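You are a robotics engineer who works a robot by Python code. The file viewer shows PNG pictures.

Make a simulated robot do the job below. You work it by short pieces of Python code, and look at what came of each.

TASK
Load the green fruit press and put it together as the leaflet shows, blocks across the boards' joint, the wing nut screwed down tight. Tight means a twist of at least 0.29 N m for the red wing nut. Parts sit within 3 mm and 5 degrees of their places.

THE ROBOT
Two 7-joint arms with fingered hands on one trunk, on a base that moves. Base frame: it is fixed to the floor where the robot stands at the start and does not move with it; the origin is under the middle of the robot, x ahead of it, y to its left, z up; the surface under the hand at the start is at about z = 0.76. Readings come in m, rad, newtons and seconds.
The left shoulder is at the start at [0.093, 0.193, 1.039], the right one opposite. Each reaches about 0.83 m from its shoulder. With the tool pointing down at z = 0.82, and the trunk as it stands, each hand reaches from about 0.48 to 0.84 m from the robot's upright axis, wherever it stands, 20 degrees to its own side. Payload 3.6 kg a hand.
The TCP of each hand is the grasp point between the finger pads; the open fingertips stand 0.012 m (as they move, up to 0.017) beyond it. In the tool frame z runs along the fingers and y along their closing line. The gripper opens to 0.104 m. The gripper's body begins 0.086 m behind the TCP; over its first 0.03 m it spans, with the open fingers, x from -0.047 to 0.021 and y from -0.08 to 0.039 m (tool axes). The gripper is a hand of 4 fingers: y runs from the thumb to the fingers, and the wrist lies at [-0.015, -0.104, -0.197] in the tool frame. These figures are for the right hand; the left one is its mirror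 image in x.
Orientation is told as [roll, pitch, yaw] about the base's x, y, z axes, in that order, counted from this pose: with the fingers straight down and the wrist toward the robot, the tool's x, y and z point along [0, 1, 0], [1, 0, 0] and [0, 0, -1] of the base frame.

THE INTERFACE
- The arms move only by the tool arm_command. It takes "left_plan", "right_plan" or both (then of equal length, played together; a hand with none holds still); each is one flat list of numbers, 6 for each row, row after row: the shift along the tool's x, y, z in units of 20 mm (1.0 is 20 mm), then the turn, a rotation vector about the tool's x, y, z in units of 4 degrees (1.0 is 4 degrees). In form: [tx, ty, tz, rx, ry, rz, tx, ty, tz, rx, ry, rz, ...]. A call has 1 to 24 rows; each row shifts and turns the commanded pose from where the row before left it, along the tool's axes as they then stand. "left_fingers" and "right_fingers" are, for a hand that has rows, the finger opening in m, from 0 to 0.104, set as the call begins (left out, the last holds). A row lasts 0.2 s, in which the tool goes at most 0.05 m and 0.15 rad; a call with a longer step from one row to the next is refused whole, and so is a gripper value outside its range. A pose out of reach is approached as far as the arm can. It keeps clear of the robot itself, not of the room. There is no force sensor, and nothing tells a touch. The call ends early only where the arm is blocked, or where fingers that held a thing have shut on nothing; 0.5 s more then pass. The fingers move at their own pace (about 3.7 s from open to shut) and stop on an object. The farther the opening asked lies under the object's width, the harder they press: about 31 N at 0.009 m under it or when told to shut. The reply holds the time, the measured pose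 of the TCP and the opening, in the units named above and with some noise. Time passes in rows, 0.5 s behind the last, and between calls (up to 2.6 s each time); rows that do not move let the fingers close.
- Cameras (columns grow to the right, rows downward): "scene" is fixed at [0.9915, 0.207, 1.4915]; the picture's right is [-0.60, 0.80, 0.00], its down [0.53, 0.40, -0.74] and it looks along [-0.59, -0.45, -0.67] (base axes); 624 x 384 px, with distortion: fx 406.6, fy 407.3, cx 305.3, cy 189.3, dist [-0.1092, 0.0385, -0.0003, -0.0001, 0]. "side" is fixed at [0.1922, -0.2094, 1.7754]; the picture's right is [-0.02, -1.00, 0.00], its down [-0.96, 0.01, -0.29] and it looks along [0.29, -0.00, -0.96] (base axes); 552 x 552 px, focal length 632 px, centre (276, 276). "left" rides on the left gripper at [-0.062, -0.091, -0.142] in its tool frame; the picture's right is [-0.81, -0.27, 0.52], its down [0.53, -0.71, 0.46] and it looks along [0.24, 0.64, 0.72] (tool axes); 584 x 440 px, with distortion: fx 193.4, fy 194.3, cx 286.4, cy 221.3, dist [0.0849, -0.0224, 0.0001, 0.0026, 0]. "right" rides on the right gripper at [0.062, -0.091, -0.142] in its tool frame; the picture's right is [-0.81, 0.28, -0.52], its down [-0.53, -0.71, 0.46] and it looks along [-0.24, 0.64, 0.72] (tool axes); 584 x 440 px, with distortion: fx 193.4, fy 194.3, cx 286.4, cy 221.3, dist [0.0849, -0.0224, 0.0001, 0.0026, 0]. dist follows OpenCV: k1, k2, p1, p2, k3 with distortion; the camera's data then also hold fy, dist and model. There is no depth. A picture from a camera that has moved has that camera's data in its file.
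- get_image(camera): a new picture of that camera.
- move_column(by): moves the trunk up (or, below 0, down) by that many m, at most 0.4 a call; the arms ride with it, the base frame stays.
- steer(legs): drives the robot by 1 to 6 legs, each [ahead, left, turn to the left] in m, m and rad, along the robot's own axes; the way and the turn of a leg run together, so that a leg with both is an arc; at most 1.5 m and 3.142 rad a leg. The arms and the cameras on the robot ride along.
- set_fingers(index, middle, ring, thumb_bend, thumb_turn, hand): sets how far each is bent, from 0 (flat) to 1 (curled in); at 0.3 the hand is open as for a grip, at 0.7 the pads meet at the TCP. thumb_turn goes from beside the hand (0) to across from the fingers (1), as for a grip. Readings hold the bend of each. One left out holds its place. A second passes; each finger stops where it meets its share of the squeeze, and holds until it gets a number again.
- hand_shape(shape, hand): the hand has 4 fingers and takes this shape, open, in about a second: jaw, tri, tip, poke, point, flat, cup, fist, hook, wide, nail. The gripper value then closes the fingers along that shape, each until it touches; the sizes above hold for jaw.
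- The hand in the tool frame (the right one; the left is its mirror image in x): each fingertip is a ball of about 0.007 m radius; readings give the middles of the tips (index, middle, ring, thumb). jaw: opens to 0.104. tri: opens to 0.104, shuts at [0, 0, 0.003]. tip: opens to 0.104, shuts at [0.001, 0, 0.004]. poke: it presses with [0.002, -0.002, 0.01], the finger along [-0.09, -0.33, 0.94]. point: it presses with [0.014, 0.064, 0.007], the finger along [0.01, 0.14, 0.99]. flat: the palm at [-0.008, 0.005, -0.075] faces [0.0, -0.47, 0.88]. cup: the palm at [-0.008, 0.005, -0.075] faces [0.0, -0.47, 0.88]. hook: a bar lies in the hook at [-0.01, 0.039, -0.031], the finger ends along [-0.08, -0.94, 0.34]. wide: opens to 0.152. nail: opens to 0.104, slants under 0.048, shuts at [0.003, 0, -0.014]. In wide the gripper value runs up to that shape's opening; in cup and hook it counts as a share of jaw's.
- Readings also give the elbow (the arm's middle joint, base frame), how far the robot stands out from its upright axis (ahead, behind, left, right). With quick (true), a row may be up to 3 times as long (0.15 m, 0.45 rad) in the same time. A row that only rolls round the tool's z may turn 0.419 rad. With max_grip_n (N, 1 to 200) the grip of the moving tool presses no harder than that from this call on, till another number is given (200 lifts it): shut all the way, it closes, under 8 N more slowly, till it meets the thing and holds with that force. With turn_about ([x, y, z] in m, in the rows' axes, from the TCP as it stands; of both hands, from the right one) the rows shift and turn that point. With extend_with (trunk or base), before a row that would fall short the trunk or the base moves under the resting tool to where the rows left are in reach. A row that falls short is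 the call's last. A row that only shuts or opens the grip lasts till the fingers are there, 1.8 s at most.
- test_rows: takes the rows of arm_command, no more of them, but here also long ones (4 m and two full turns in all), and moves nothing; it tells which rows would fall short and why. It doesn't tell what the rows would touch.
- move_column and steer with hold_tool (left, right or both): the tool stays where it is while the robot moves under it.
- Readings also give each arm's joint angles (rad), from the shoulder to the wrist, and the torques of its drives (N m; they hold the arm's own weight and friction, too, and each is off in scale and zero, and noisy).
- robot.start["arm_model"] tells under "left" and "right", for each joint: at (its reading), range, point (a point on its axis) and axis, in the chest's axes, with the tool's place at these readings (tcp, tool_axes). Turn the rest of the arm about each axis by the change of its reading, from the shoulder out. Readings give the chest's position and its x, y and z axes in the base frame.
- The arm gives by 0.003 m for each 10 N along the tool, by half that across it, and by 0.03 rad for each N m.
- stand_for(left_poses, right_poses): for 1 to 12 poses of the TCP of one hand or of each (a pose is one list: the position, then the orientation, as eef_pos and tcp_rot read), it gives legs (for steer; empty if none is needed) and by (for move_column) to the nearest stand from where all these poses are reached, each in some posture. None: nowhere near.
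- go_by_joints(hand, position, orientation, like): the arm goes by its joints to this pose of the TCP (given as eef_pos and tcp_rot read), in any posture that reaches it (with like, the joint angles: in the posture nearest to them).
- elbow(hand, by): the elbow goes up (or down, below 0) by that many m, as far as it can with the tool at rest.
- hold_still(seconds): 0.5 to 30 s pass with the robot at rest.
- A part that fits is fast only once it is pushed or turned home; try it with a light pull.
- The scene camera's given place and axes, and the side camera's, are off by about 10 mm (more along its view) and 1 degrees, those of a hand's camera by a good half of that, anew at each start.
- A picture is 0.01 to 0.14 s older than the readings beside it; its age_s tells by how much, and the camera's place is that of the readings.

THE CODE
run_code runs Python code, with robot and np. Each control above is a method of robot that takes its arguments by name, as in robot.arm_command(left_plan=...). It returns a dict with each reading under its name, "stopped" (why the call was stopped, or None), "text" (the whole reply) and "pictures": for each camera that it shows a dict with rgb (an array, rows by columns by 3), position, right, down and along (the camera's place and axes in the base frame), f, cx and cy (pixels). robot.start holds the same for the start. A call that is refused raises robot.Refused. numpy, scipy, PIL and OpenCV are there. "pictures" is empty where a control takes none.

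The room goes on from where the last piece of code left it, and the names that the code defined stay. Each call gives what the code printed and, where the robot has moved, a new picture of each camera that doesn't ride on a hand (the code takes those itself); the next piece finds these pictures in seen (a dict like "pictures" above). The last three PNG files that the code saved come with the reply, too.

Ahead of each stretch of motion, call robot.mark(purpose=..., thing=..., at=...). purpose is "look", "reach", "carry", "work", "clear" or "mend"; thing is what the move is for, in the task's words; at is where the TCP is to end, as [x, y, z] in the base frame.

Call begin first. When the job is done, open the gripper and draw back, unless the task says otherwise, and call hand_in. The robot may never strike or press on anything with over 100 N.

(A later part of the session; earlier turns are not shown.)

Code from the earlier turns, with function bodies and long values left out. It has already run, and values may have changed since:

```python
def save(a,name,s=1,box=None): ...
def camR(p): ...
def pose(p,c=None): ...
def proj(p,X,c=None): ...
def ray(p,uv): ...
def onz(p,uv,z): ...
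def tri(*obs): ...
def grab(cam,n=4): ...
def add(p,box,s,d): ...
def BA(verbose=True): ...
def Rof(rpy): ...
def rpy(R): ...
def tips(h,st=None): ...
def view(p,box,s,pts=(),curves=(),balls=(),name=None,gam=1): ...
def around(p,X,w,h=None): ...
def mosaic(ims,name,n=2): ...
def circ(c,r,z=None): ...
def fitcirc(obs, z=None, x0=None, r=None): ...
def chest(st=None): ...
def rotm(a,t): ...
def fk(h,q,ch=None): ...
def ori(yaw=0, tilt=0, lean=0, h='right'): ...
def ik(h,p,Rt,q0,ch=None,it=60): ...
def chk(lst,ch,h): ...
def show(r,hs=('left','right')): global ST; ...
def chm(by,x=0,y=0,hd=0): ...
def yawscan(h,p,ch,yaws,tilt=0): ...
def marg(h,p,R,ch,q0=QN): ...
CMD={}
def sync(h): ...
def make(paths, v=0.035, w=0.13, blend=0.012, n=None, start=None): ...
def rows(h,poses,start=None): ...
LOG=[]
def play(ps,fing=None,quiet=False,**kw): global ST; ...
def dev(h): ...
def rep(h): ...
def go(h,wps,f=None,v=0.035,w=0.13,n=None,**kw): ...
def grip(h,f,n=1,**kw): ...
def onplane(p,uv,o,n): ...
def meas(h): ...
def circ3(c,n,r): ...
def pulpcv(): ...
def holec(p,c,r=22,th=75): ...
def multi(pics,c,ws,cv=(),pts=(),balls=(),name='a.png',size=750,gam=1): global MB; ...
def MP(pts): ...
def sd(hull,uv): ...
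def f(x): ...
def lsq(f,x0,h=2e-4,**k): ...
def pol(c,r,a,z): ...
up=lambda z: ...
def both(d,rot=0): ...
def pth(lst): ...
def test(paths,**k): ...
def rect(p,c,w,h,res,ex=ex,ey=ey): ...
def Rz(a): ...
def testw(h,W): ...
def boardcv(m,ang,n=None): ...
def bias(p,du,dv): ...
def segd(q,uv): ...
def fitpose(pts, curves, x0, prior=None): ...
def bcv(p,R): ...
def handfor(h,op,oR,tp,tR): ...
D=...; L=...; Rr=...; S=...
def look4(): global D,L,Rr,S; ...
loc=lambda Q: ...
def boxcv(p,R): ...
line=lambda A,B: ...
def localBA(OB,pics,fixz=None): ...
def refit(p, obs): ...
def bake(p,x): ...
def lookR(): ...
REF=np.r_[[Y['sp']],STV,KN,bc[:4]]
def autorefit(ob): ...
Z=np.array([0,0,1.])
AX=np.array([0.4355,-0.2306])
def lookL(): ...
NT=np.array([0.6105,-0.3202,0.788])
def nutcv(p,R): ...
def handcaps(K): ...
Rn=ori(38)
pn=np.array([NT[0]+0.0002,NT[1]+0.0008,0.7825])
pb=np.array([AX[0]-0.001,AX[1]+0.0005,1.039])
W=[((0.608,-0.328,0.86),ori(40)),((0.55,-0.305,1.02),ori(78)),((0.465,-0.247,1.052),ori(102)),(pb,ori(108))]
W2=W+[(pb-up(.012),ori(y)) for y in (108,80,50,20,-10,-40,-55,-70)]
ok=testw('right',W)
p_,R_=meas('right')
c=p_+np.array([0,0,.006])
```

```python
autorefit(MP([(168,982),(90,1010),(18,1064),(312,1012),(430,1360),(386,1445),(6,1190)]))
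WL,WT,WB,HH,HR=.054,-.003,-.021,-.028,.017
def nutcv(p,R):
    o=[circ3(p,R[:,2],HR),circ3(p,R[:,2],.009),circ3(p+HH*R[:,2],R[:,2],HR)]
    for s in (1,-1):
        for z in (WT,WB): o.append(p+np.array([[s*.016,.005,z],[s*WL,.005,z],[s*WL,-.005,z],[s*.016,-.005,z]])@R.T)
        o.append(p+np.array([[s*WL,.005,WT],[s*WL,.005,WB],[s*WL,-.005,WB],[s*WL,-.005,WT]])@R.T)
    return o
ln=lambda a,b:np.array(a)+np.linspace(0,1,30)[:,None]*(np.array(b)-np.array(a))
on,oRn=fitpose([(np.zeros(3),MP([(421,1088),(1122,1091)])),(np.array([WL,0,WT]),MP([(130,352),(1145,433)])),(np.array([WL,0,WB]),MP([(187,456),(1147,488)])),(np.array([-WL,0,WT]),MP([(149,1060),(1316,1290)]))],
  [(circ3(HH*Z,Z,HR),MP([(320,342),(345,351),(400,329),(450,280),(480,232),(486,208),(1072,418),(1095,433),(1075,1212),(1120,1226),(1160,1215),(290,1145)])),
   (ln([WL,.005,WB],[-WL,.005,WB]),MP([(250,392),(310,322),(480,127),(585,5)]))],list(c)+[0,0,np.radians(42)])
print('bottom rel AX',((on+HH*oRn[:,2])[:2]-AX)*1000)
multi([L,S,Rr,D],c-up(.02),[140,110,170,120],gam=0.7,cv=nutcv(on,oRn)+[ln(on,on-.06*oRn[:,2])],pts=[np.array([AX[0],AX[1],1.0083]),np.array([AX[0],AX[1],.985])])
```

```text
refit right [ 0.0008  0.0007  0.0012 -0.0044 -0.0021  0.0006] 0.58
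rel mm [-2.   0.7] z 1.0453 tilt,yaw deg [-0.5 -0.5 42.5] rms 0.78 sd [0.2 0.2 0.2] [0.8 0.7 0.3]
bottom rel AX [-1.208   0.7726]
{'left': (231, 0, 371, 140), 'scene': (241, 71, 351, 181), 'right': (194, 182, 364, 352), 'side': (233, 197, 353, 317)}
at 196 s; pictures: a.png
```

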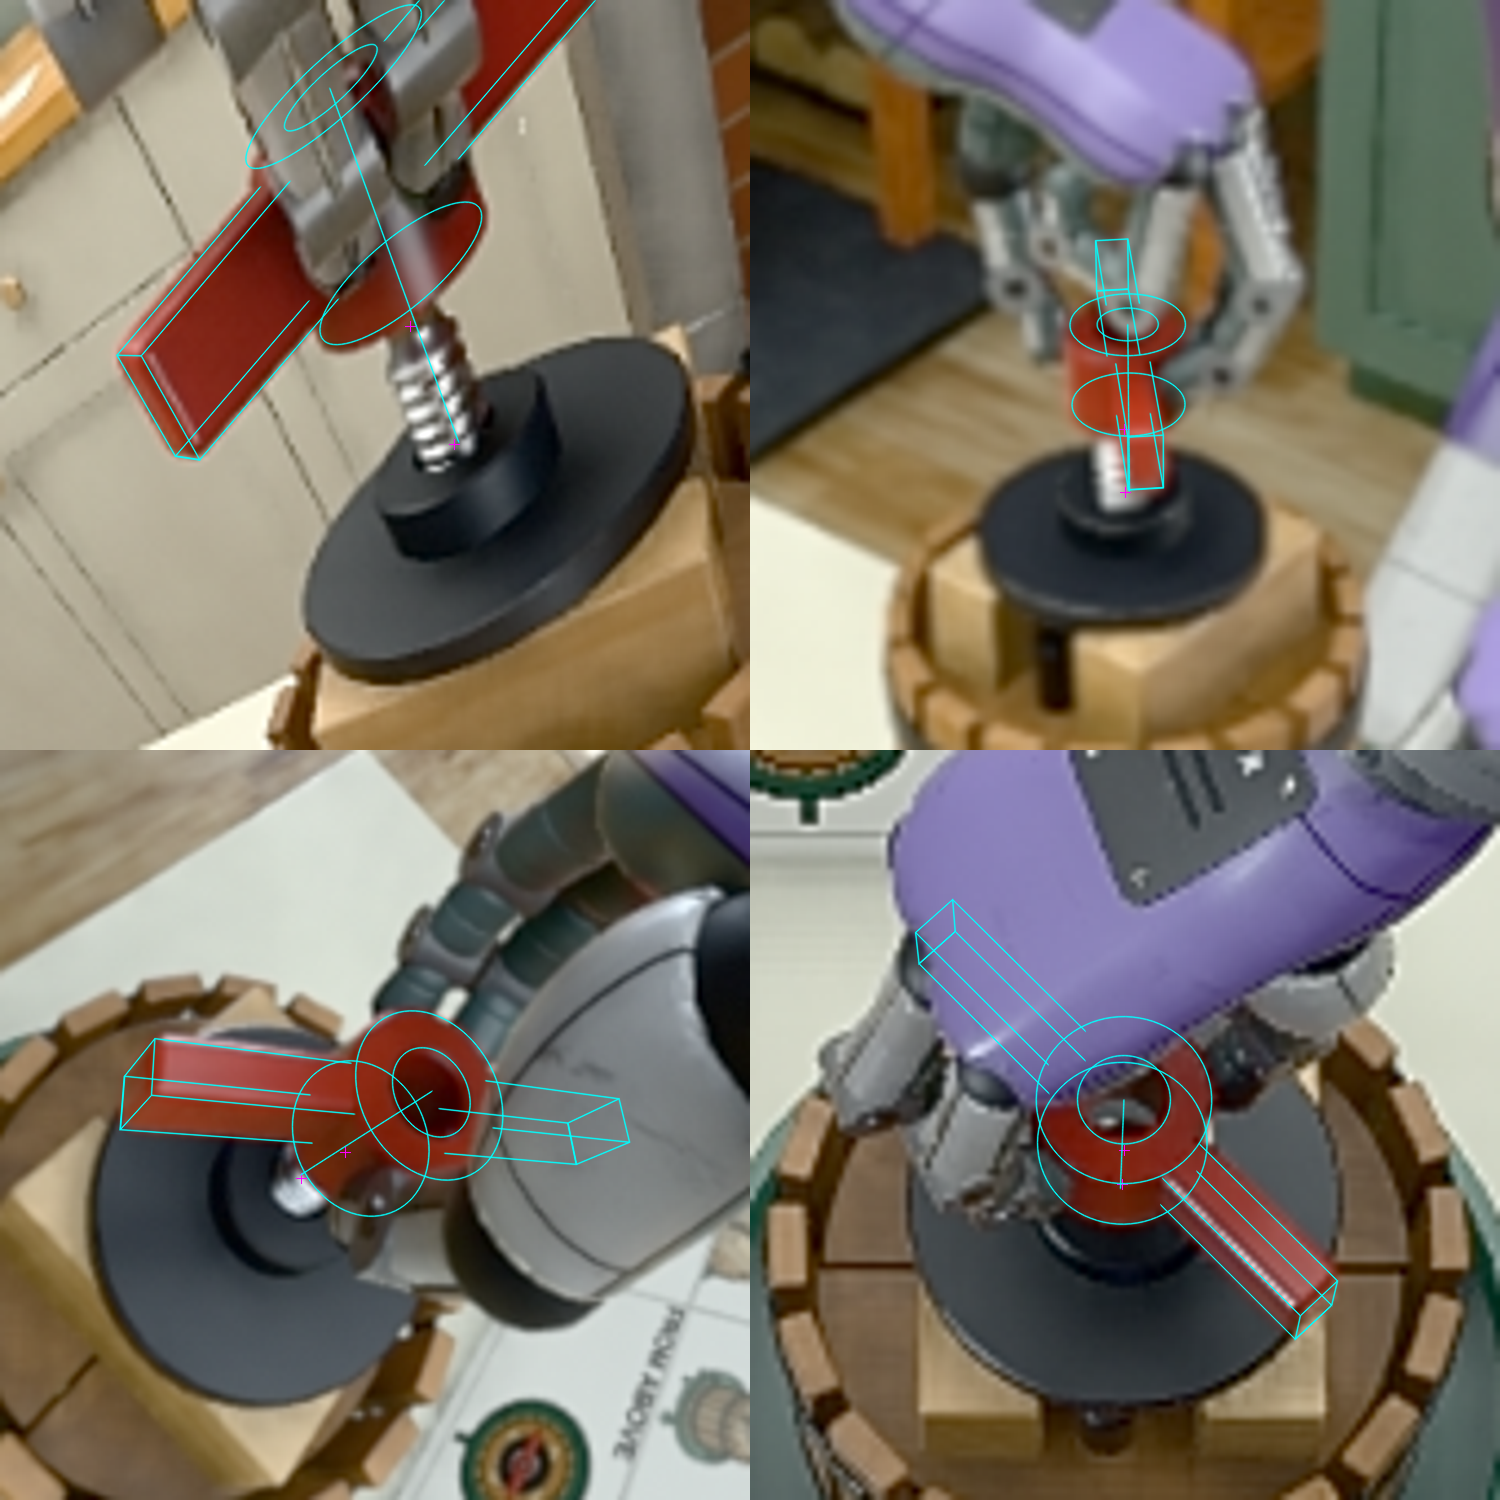

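```python
pc=np.array([pb[0]+0.0008,pb[1]-0.0006,1.0225])
go('right',[(pc+up(.011),ori(108)),(pc,ori(108))],v=[0.005,0.004])
lookL(); bias(Rr,-2.5,0.5)
p_,R_=meas('right'); c=np.array([AX[0],AX[1],p_[2]+.0061])
multi([L,S,Rr,D],np.array([AX[0],AX[1],1.02]),[140,110,170,120],gam=0.7,cv=nutcv(c,Rz(42.5)))
```

```text
t 197.1 right [0.4341, -0.2314, 1.0252] dev mm [-1.2 -0.7  2.7] deg [-0.07 -0.14 -0.05] w 0.0303 tri chest [0.0716, -0.2713, 1.124]
   q [2.316, 0.503, -1.471, 1.752, 2.149, -1.201, -0.654] tau [13.48, -1.17, 5.95, -1.93, 0.01, 0.68, 0.07]
   tips [[0.0078, 0.0206, 0.003], [-0.0092, 0.0216, 0.0029], [-0.0264, -0.0046, -0.0659], [0.0007, -0.0212, 0.0036]] bend [0.6, 0.6, 1.0, 0.59, 1.0]
{'left': (232, 0, 372, 140), 'scene': (240, 74, 350, 184), 'right': (200, 177, 370, 347), 'side': (233, 198, 353, 318)}
at 197 s; pictures: scene, side, a.png
```

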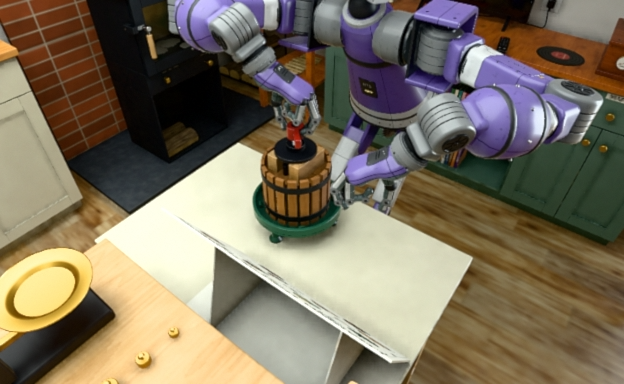

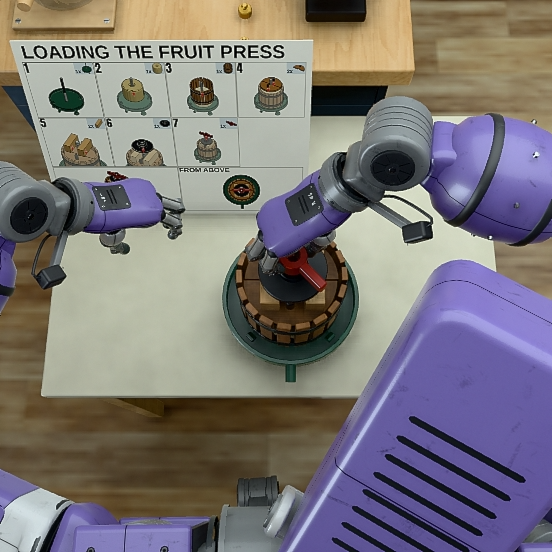

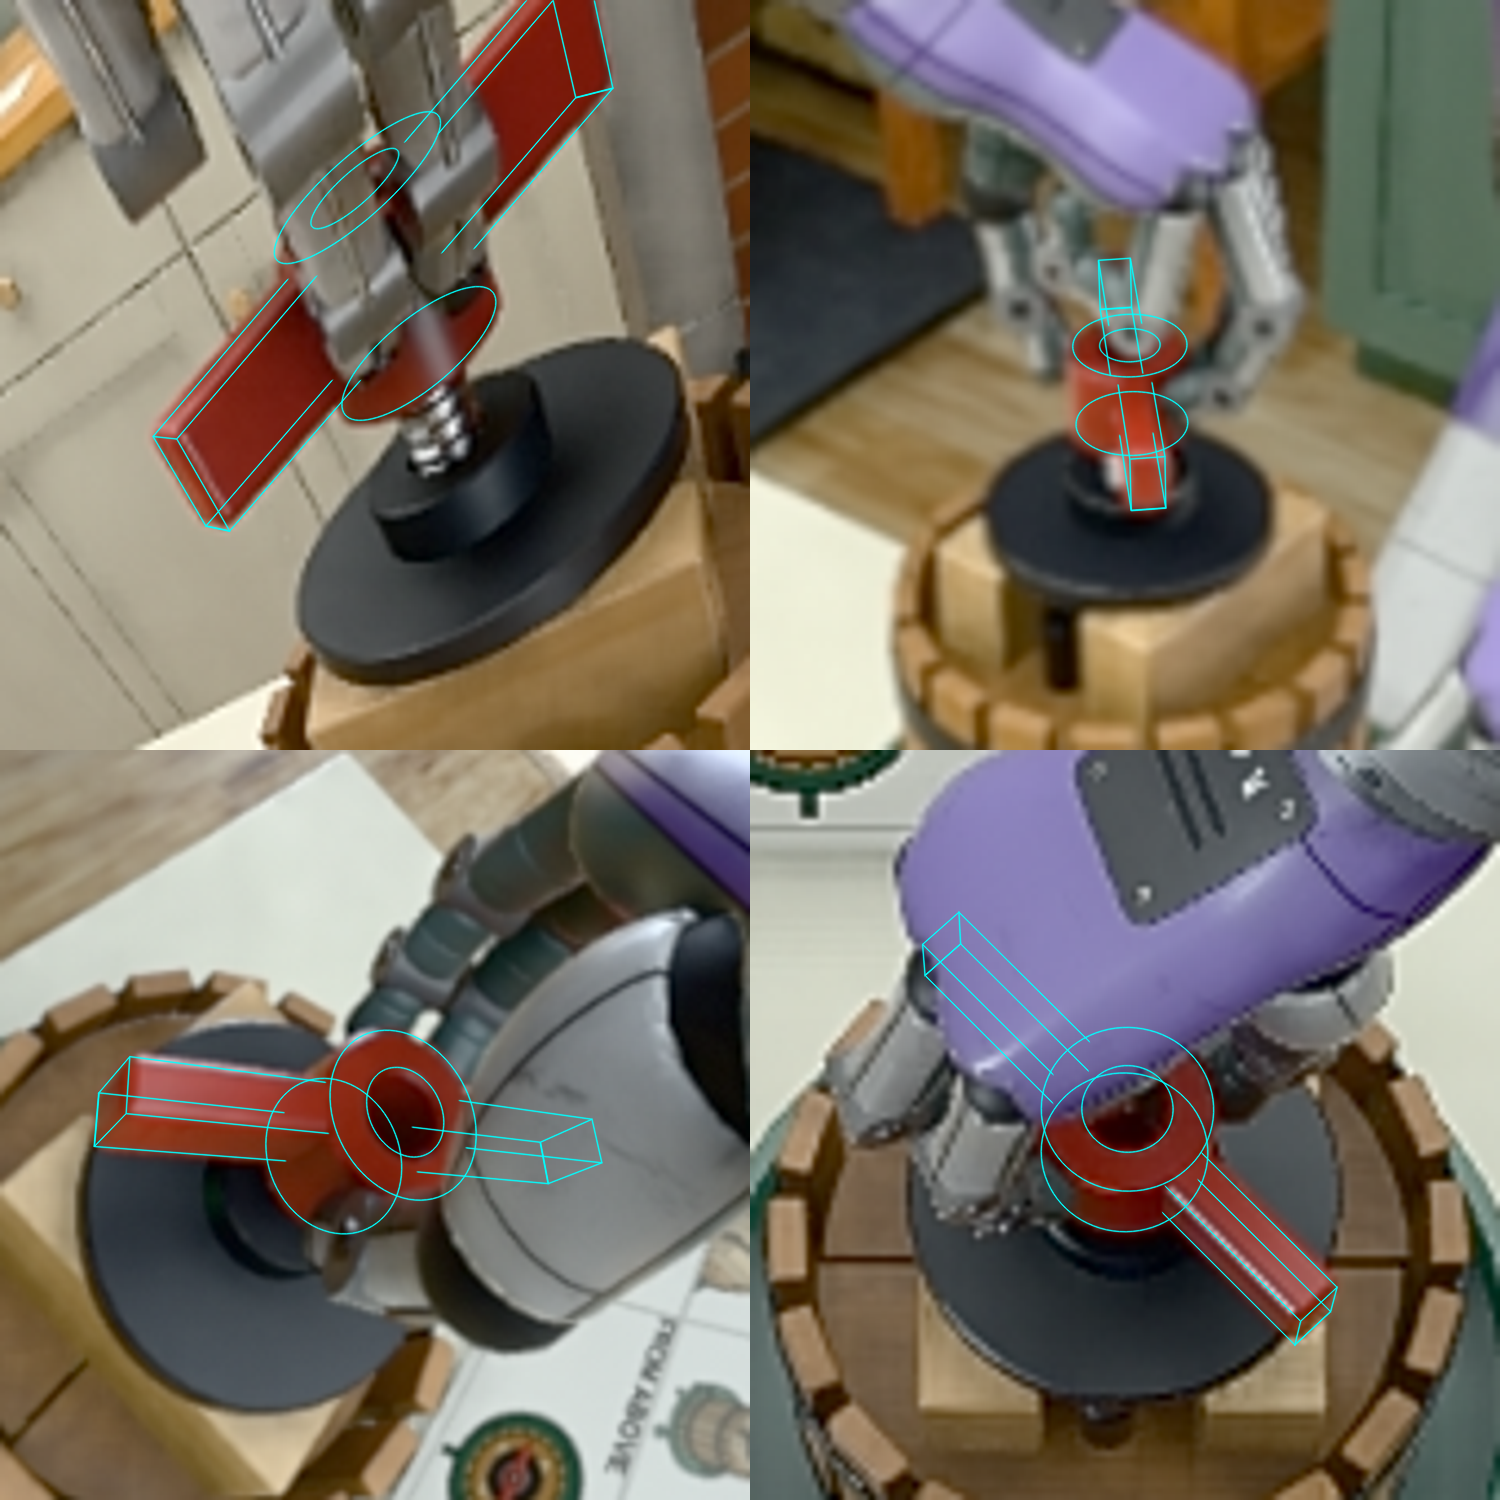

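```python
robot.mark(purpose='work',thing='red wing nut',at=[float(pc[0]),float(pc[1]),1.021])
yaws=np.linspace(108,-57,22)[1:]
ps=[(pc+np.array([-.0003,0,-0.0013])*(108-y)/165,ori(y)) for y in yaws]
print(robot.test_rows(right_plan=rows('right',ps))['text'][:200])
play({'right':ps})
lookL(); bias(Rr,-2.5,0.5)
p_,R_=meas('right'); c=np.array([AX[0],AX[1],1.0313-.0018])
multi([L,S,Rr,D],np.array([AX[0],AX[1],1.02]),[140,110,170,120],gam=0.7,cv=nutcv(c,Rz(42.5-165)))
```

```text
every row is in reach
right fingertips at the last pose, as now bent (base frame): [[0.453, -0.245, 1.017], [0.44, -0.255, 1.017], [0.41, -0.241, 1.086], [0.424, -0.214, 1.017]]
t 201.7 right [0.4343, -0.2292, 1.0223] dev mm [-0.7  1.5  1.1] deg [0.13 0.01 0.11] w 0.0294 tri chest [0.0715, -0.2713, 1.1256]
   q [2.693, 0.002, -1.759, 1.752, 1.792, -1.874, 2.609] tau [10.83, 2.9, 3.52, -3.41, -0.29, -0.52, 0.29]
   tips [[0.0091, 0.0205, 0.0024], [-0.0078, 0.0214, 0.0037], [-0.0264, -0.0046, -0.0659], [0.0003, -0.0214, 0.0012]] bend [0.6, 0.6, 1.0, 0.58, 1.0]
{'left': (232, 0, 372, 140), 'scene': (240, 74, 350, 184), 'right': (198, 178, 368, 348), 'side': (233, 198, 353, 318)}
at 202 s; pictures: scene, side, a.png
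```

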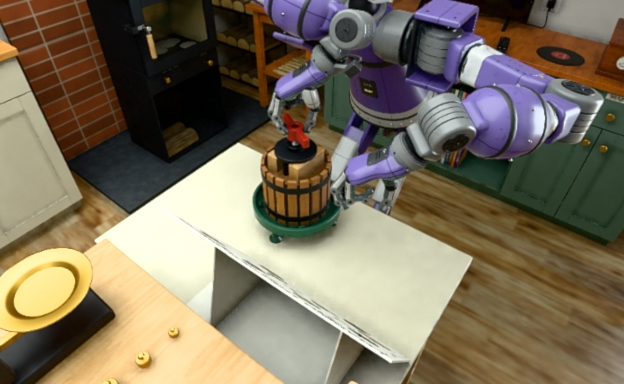

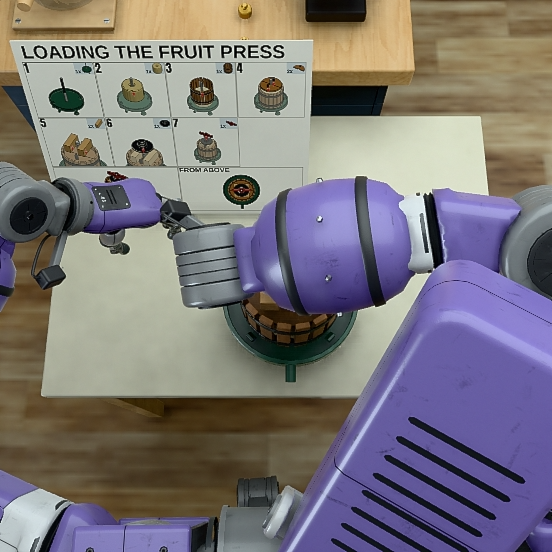

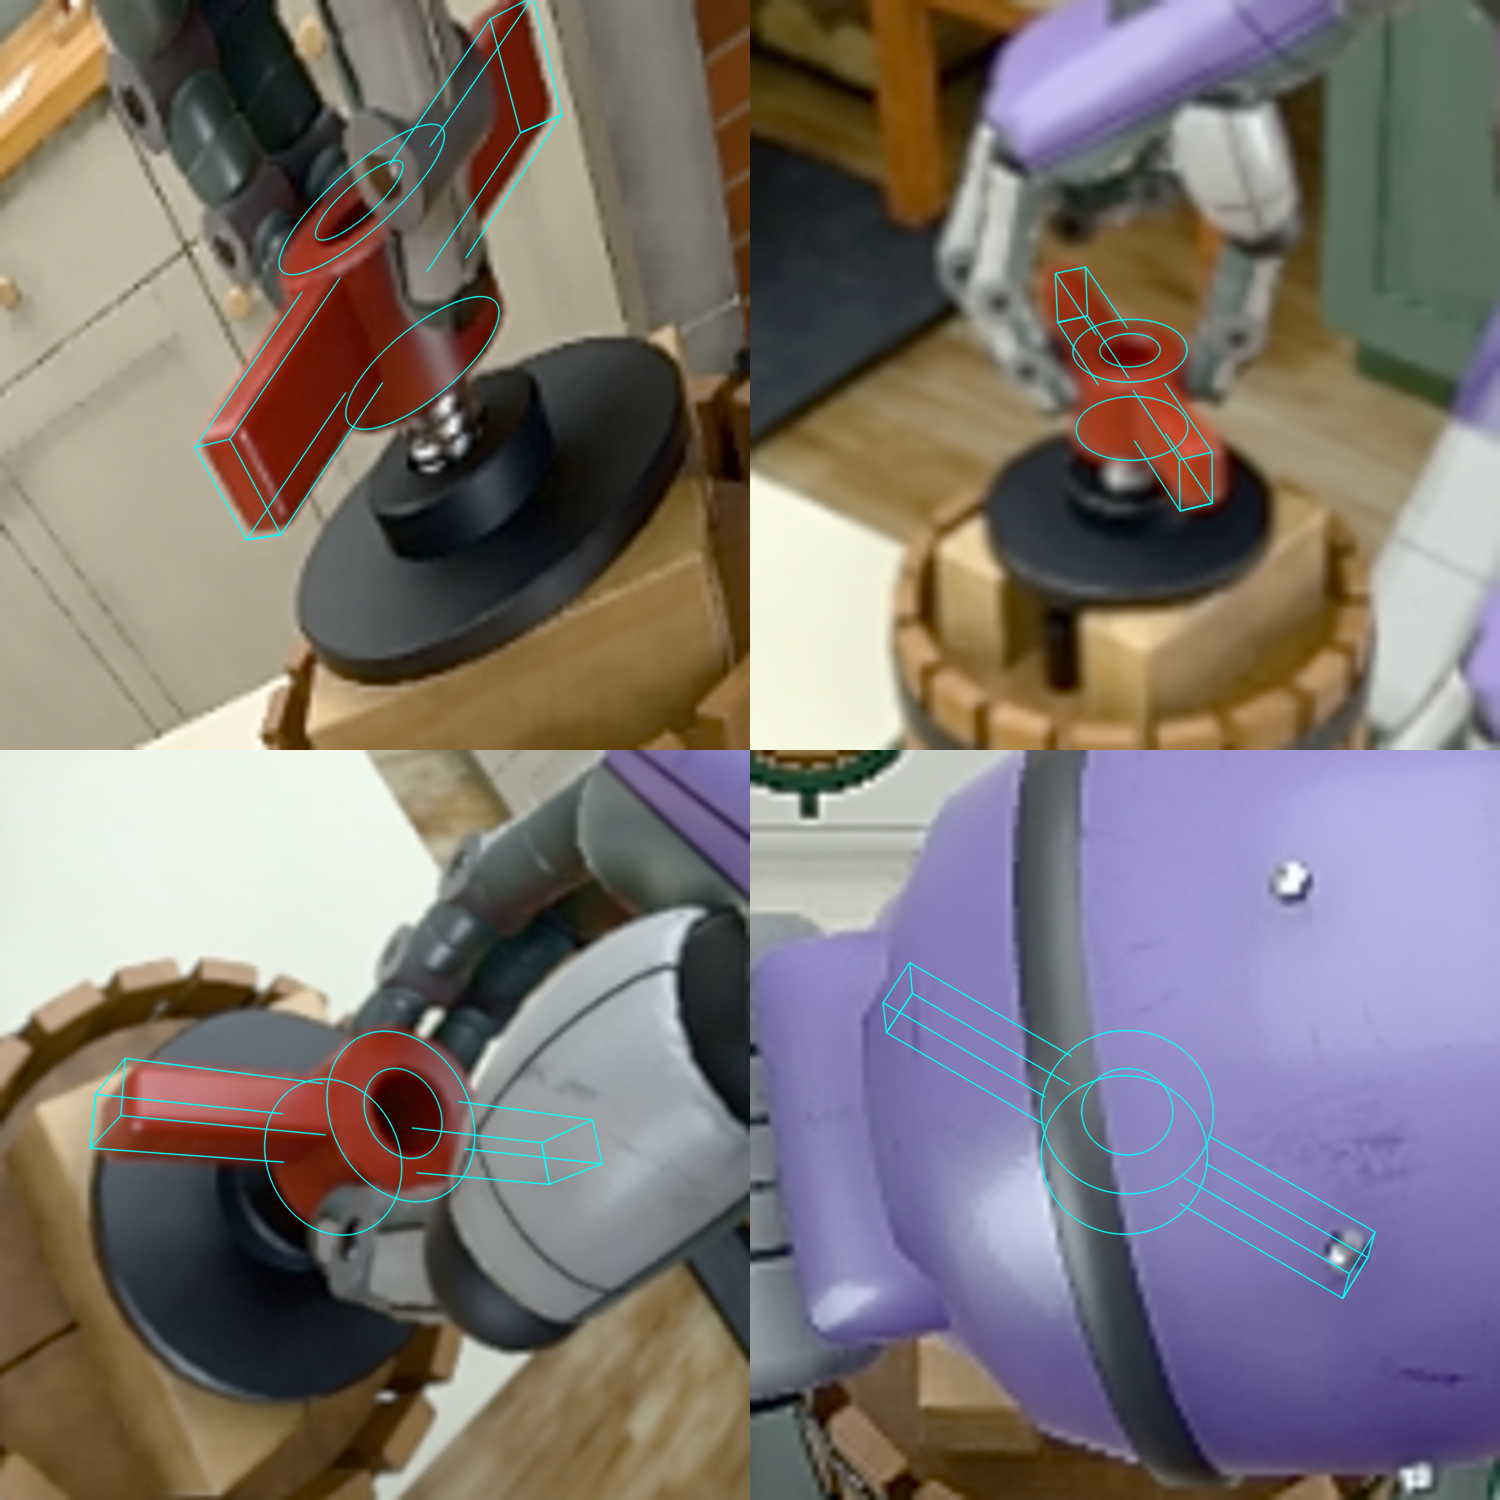

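```python
L0=L
p_,R_=CMD['right']
play({'right':[(p_+np.array([-.0002,.0005,.002]),R_),(p_+np.array([-.0003,.001,.004]),R_)]})
lookL(); bias(Rr,-2.5,0.5)
b=(232,0,372,140)
mosaic([view(L0,b,750/140,curves=nutcv(c,Rz(60))[2:3],gam=.7),view(L,b,750/140,curves=nutcv(c,Rz(60))[2:3],gam=.7)],'a.png')
```

```text
t 202.5 right [0.4334, -0.2311, 1.0231] dev mm [-1.3 -1.4 -2.1] deg [-0.03  0.25  0.11] w 0.0287 tri chest [0.0716, -0.2715, 1.1255]
   q [2.693, -0.002, -1.759, 1.745, 1.796, -1.878, 2.604] tau [12.85, 4.69, 5.24, -4.33, -1.04, -0.9, 0.31]
   tips [[0.008, 0.0204, 0.003], [-0.0078, 0.0214, 0.0037], [-0.0264, -0.0046, -0.0659], [0.0001, -0.0219, 0.0029]] bend [0.6, 0.59, 1.0, 0.58, 1.0]
at 202 s; pictures: scene, side, a.png
```

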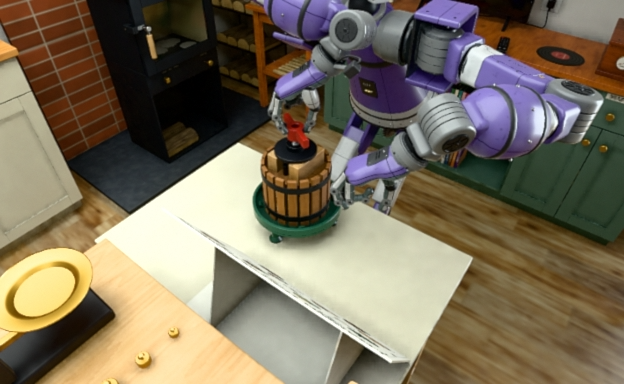

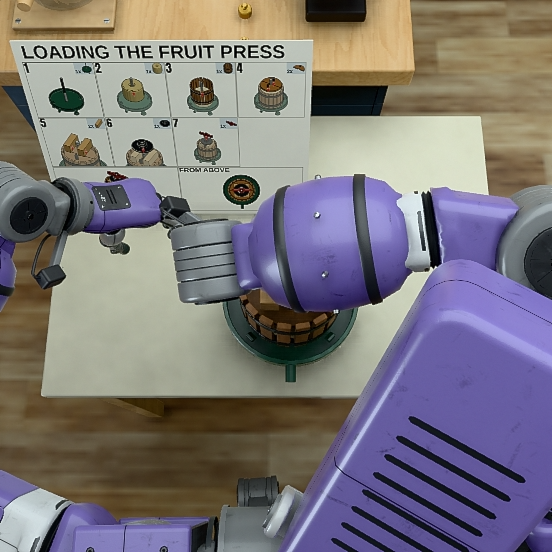

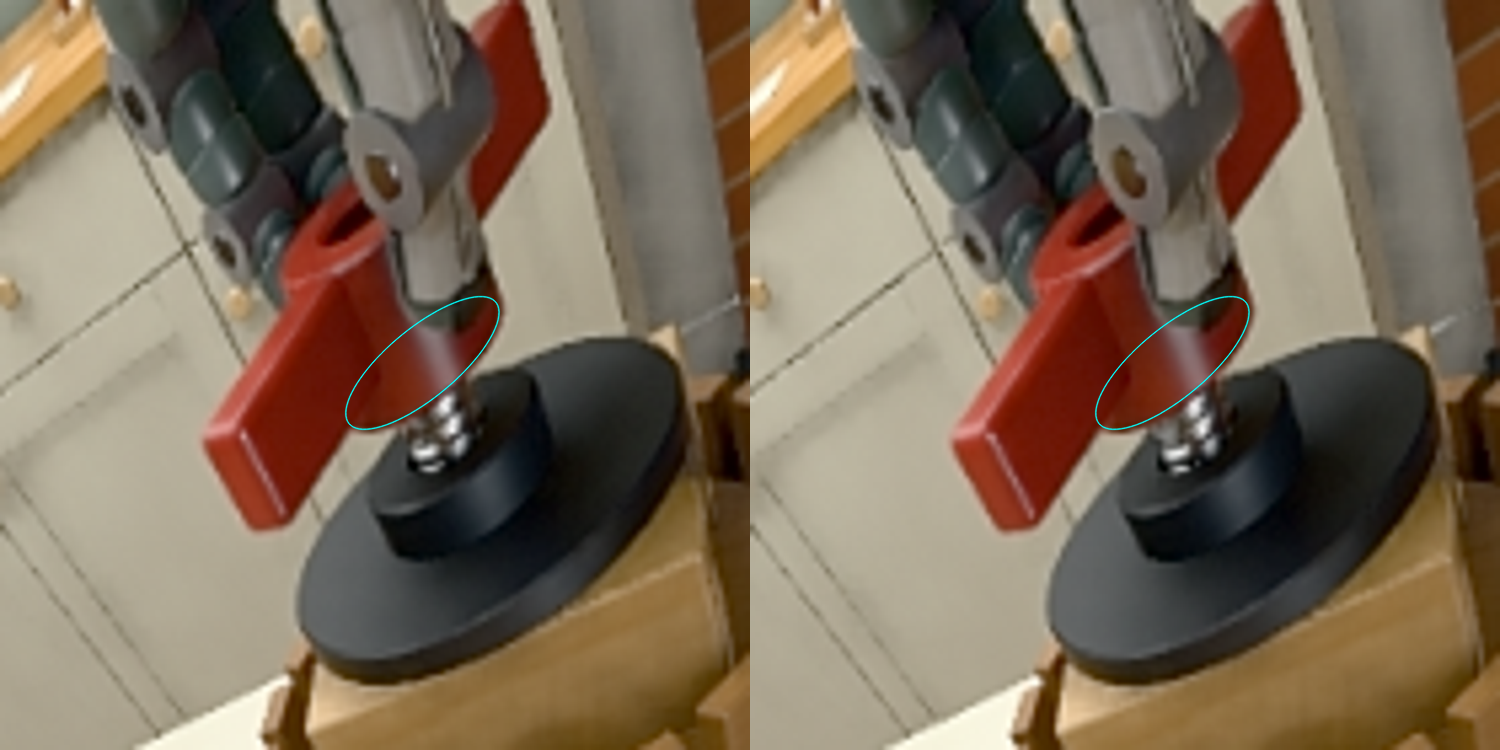

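```python
RS=0.043; Rs=ori(72)
def fp(a,z,r=RS): return np.array([AX[0]+r*np.cos(np.radians(a)),AX[1]+r*np.sin(np.radians(a)),z])
robot.mark(purpose='reach',thing='wing of the red wing nut',at=[float(x) for x in fp(95,1.021)])
p_,R_=CMD['right']
play({'right':[(p_-up(.001),R_)]*3},{'right':0.05},max_grip_n=30)
W=[(p_+up(.03),R_),(fp(95,1.056),Rs)]
if testw('right',W[:1]+[((W[0][0]+W[1][0])/2,ori(8))]+W[1:]):
    go('right',W,v=[0.015,0.03],w=0.145)
    ST=robot.hand_shape(shape='poke',hand='right'); rep('right')
lookL(); bias(Rr,-2.5,0.5)
multi([L,S,Rr,D],np.array([AX[0],AX[1]+.02,1.03]),[170,130,200,140],gam=0.7,cv=nutcv(c,Rz(60)),balls=tips('right'))
```

```text
t 204.2 right [0.4342, -0.2319, 1.0234] dev mm [-0.5 -2.2 -0.8] deg [ 0.07  0.11 -0.24] w 0.0503 tri chest [0.0718, -0.2715, 1.1256]
   q [2.693, 0.002, -1.759, 1.749, 1.794, -1.878, 2.606] tau [11.91, 2.38, 5.4, -3.7, -0.27, -0.5, 0.13]
   tips [[0.0099, 0.0312, 0.0048], [-0.0082, 0.0318, 0.0043], [-0.0245, -0.007, -0.0561], [0.0, -0.0344, 0.0036]] bend [0.51, 0.51, 0.95, 0.5, 1.0]
every row is in reach
t 208.7 right [0.4329, -0.1879, 1.0546] dev mm [ 1.1 -0.1 -1.4] deg [-0.25 -0.04 -0.04] w 0.0503 tri chest [0.0721, -0.2716, 1.1253]
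   q [2.4, 0.449, -1.426, 1.918, 1.724, -1.108, 0.283] tau [13.54, -0.75, 6.86, -2.86, 0.0, 0.57, 0.2]
   tips [[0.0099, 0.0312, 0.0048], [-0.0082, 0.0318, 0.0043], [-0.0245, -0.007, -0.0561], [0.0, -0.0344, 0.0036]] bend [0.51, 0.51, 0.95, 0.5, 1.0]
t 210.3 right [0.4328, -0.1879, 1.0546] dev mm [ 1.  -0.1 -1.4] deg [-0.14 -0.07 -0.04] w 0.0 poke chest [0.0722, -0.2716, 1.1253]
   q [2.4, 0.449, -1.426, 1.92, 1.724, -1.107, 0.284] tau [13.15, -0.11, 6.98, -3.17, -0.12, 0.6, 0.11]
   tips [[0.0017, 0.0054, 0.0057], [-0.0085, -0.0039, -0.0411], [-0.0248, -0.0067, -0.0533], [0.0086, -0.0007, -0.0385]] bend [0.67, 0.9, 0.93, 1.0, 0.96]
{'left': (212, 0, 382, 170), 'scene': (238, 63, 368, 193), 'right': (175, 193, 375, 393), 'side': (207, 185, 347, 325)}
at 210 s; pictures: scene, side, a.png
```

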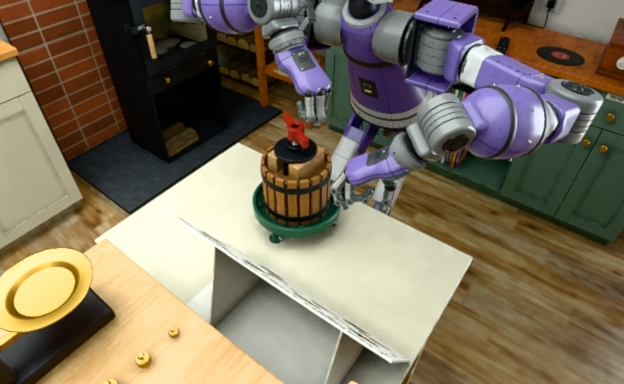

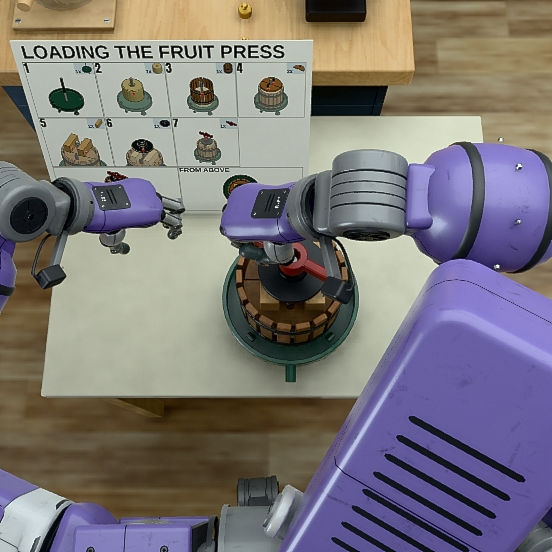

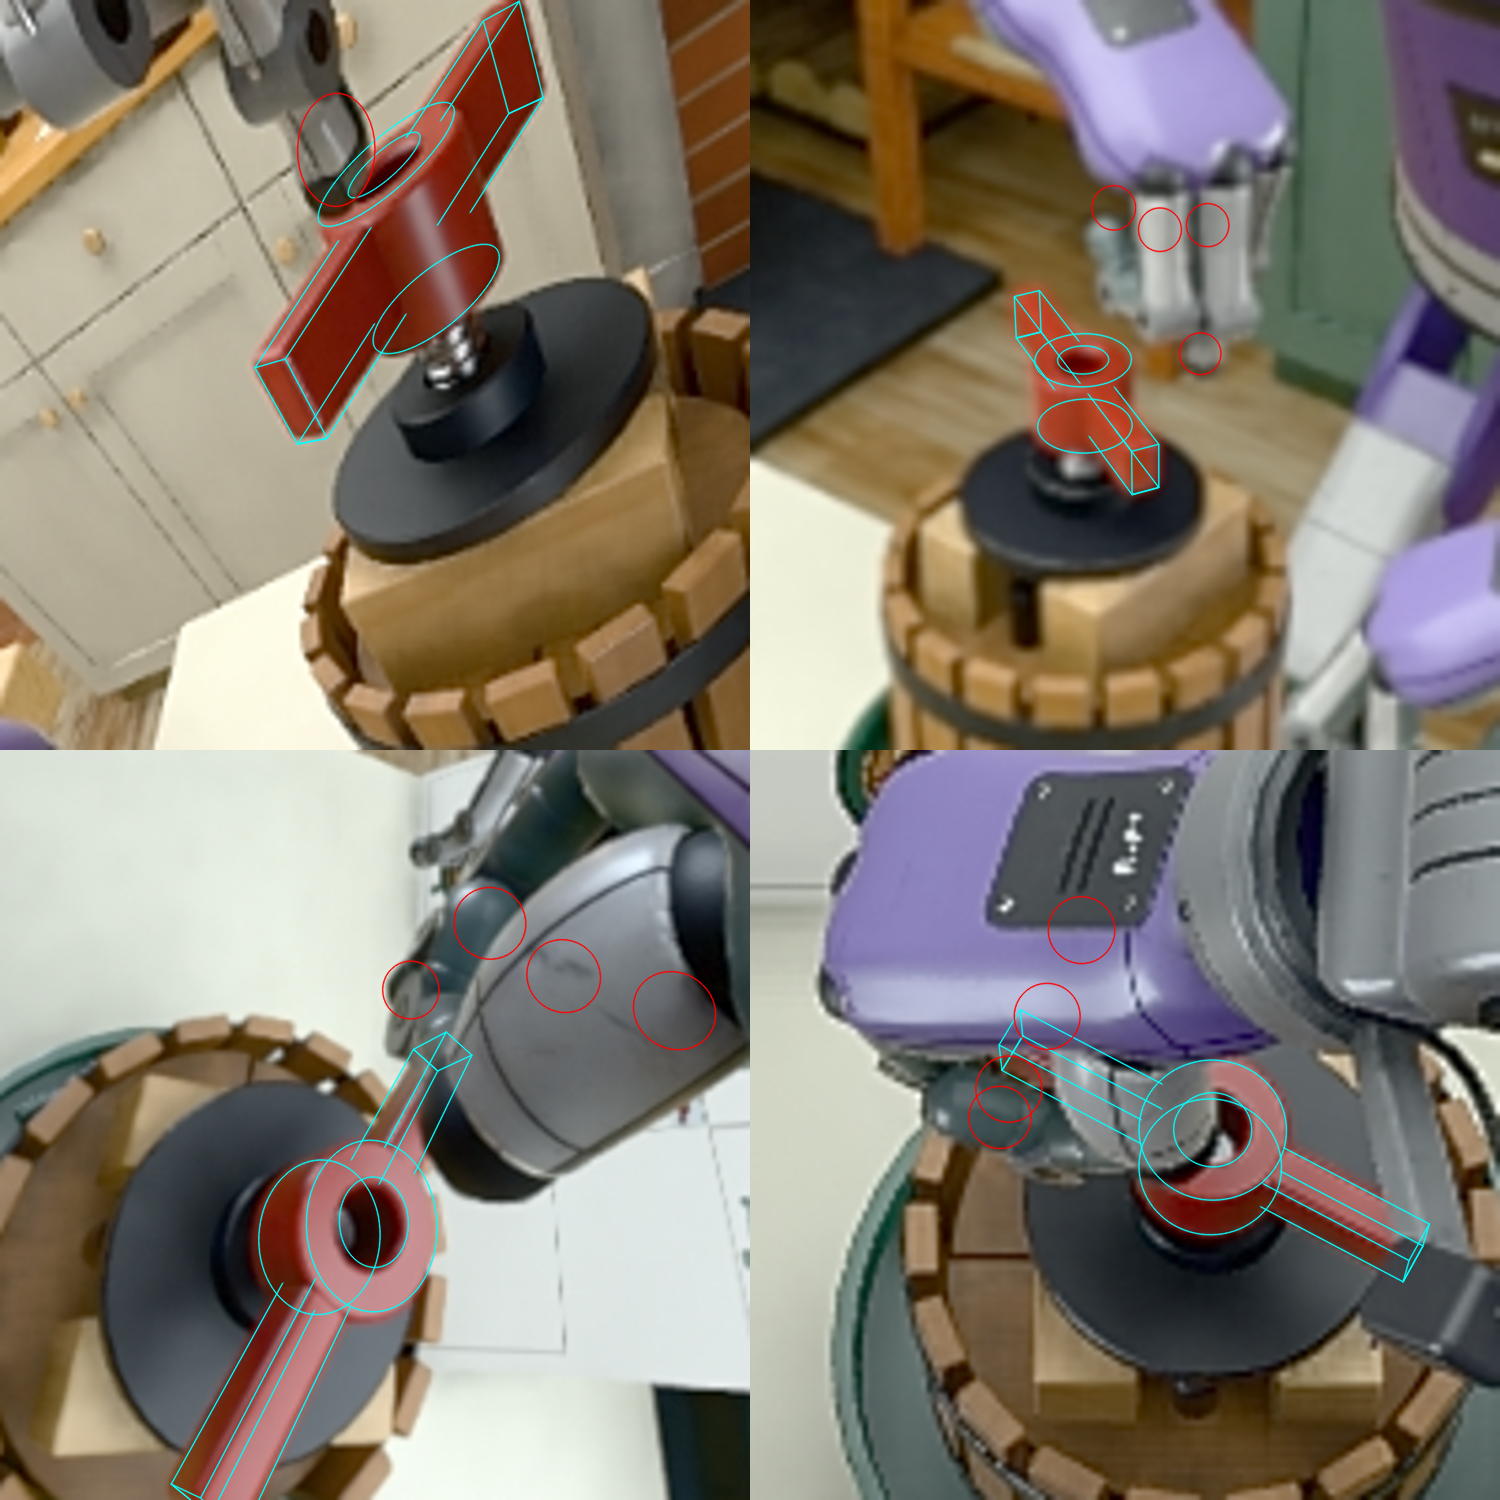

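```python
TIPO=np.array([0.0017,0.0054,0.0057])
def hubtop(a): return 1.0293-0.004*(76-a)/360
def tcpa(a,r=RS): return fp(a,hubtop(min(a,76))-0.010,r)-Rs@TIPO
def chk(a,name='a.png',wd=None):
    lookL(); bias(Rr,-2.5,0.5)
    multi([L,S,Rr,D],np.array([AX[0],AX[1],1.005]),[150,110,190,130],gam=0.7,cv=nutcv(np.array([AX[0],AX[1],hubtop(a)]),Rz(a-16 if wd is None else wd)),balls=tips('right')[:1],name=name)
pre=make({'right':[(tcpa(98),Rs)]},v=0.015)['right']
angs=[88,78,66,50]+list(np.arange(30,-291,-20))
ps=pre+[(tcpa(a),Rs) for a in angs]
print(len(ps),robot.test_rows(right_plan=rows('right',ps[:24]))['text'][:60])
robot.mark(purpose='work',thing='red wing nut',at=[float(x) for x in tcpa(76-1470)])
ps=ps[:24]; acur=angs[len(ps)-len(pre)-1]; print(acur)
play({'right':ps})
chk(acur)
```

```text
25 every row is in reach
right fingertips at the last pose, as 
-270
t 215.5 right [0.4348, -0.1937, 1.0214] dev mm [-0.6 -0.4  0.2] deg [-0.22  0.07 -0.04] w 0.0 poke chest [0.0722, -0.2715, 1.1248]
   q [2.335, 0.475, -1.457, 1.963, 1.649, -1.07, 0.291] tau [12.92, -0.12, 6.7, -2.23, -0.35, 0.81, 0.22]
   tips [[0.002, 0.0035, 0.0037], [-0.0085, -0.0043, -0.0471], [-0.0252, -0.0068, -0.0553], [0.0056, -0.0032, -0.0405]] bend [0.7, 0.93, 0.95, 1.0, 1.0]
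{'left': (233, 0, 383, 150), 'scene': (240, 80, 350, 190), 'right': (181, 215, 371, 405), 'side': (227, 196, 357, 326)}
at 216 s; pictures: scene, side, a.png
```

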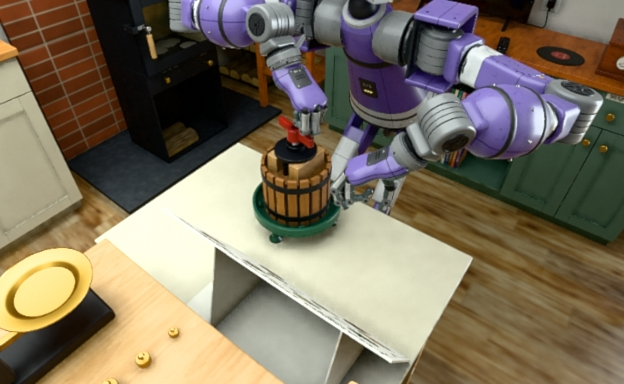

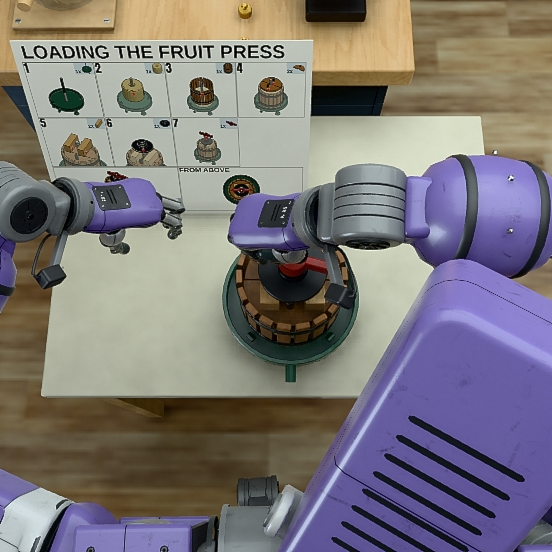

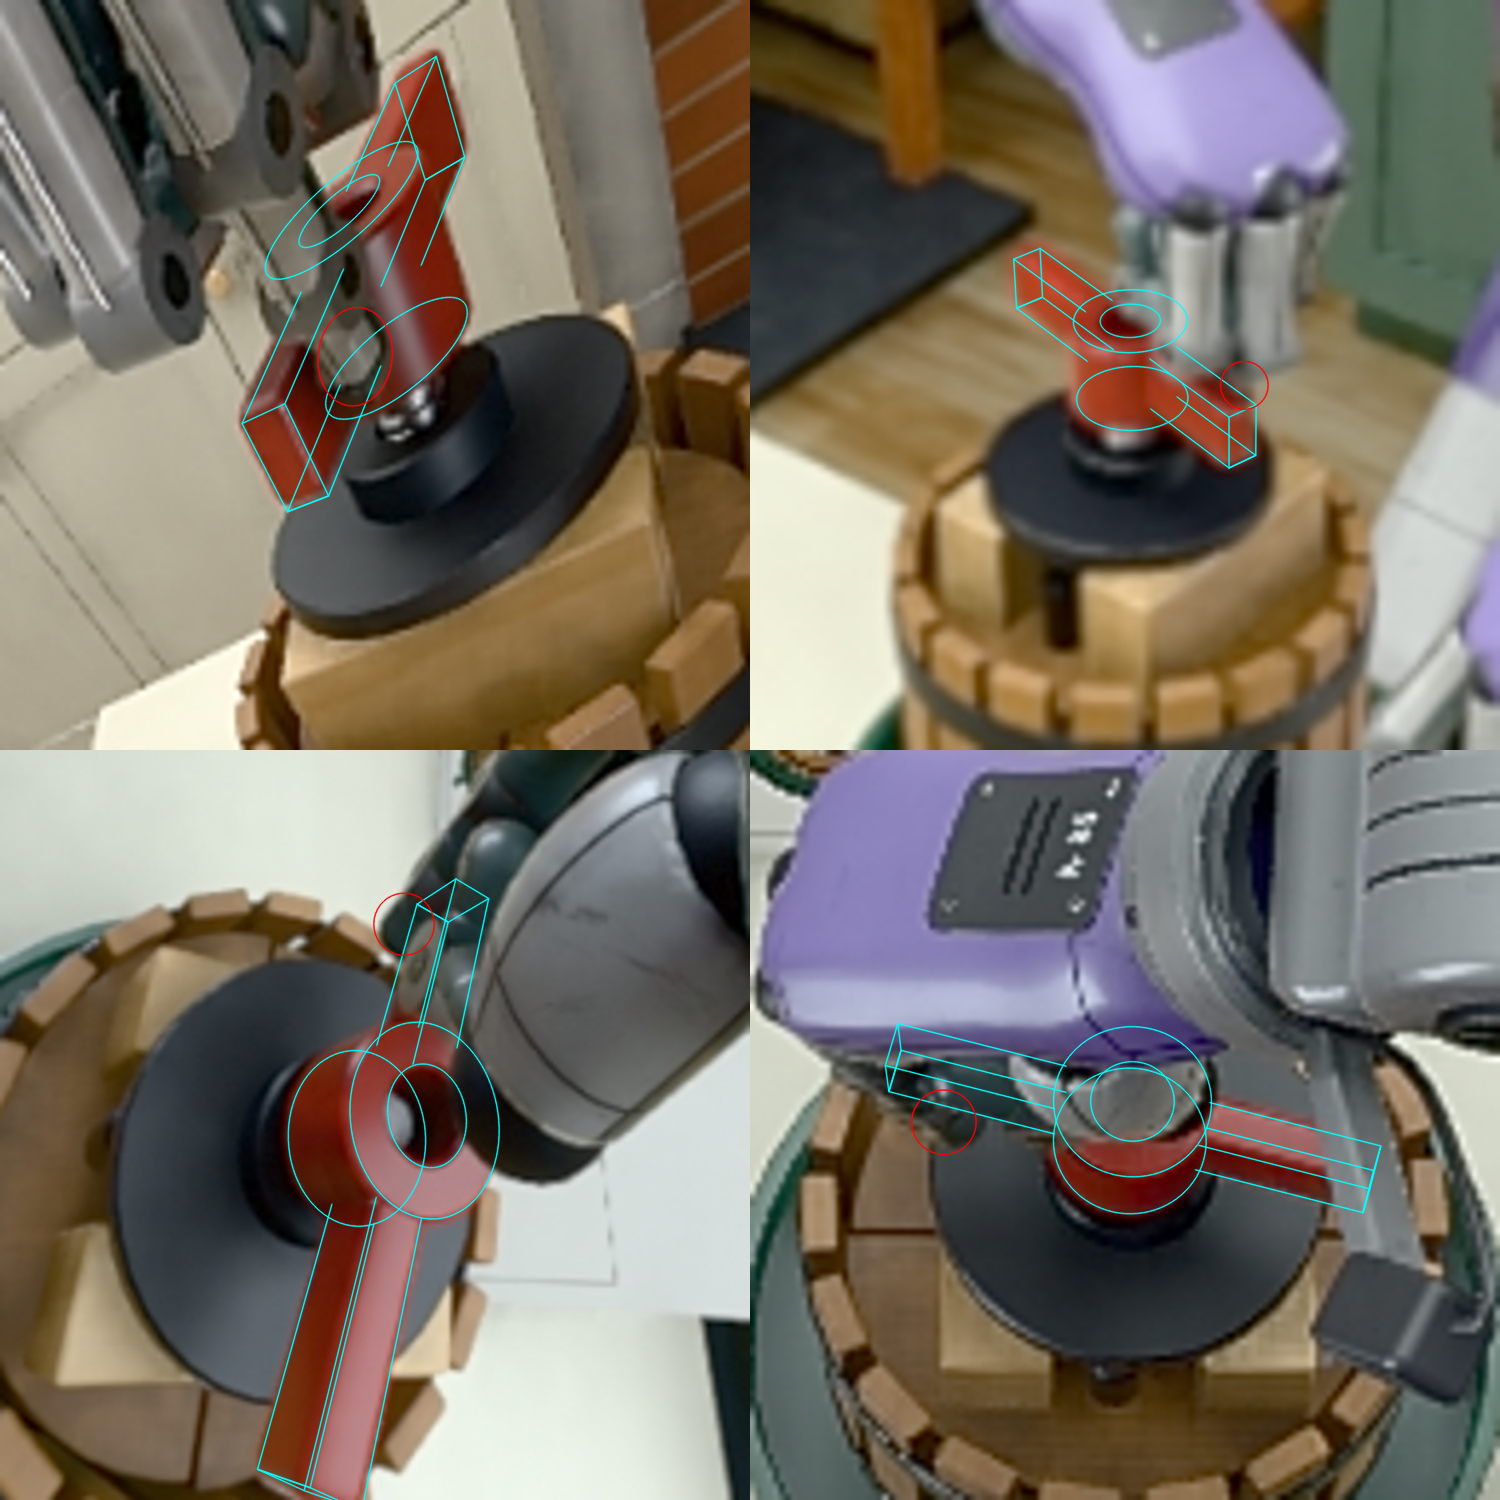

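```python
TIPO=np.array([0.002,0.0035,0.0037])
angs=list(np.arange(acur-20,-1111,-20)); print(len(angs))
r=play({'right':[(tcpa(a),Rs) for a in angs]})
acur=angs[-1]
chk(acur)
for cm,st in LOG[-2:]: print(st['right_eef_pos'],cm['right'][0],st['right_joint torques'],st['right_fingertips'][0])
```

```text
42
t 224.7 right [0.4734, -0.2567, 1.0098] dev mm [-0.2 -0.7 -0. ] deg [-0.07 -0.22 -0.09] w 0.0 poke chest [0.0712, -0.2726, 1.1266]
   q [2.26, 0.641, -1.436, 1.925, 1.712, -1.087, 0.056] tau [13.55, -1.24, 7.08, -1.5, 0.32, 0.43, 0.11]
   tips [[0.0023, -0.0014, 0.0021], [-0.0085, -0.0043, -0.0471], [-0.0252, -0.0068, -0.0553], [0.0056, -0.0032, -0.0405]] bend [0.71, 0.93, 0.95, 1.0, 1.0]
{'left': (233, 0, 383, 150), 'scene': (240, 80, 350, 190), 'right': (152, 132, 342, 322), 'side': (227, 196, 357, 326)}
[0.4738, -0.2141, 1.0145] [ 0.4736 -0.213   1.0145] [13.69, 0.14, 7.48, -1.83, -0.15, 0.47, 0.1] [0.0018, 0.0013, 0.0028]
[0.4734, -0.2567, 1.0098] [ 0.4736 -0.256   1.0098] [13.55, -1.24, 7.08, -1.5, 0.32, 0.43, 0.11] [0.0023, -0.0014, 0.0021]
at 225 s; pictures: scene, side, a.png
```

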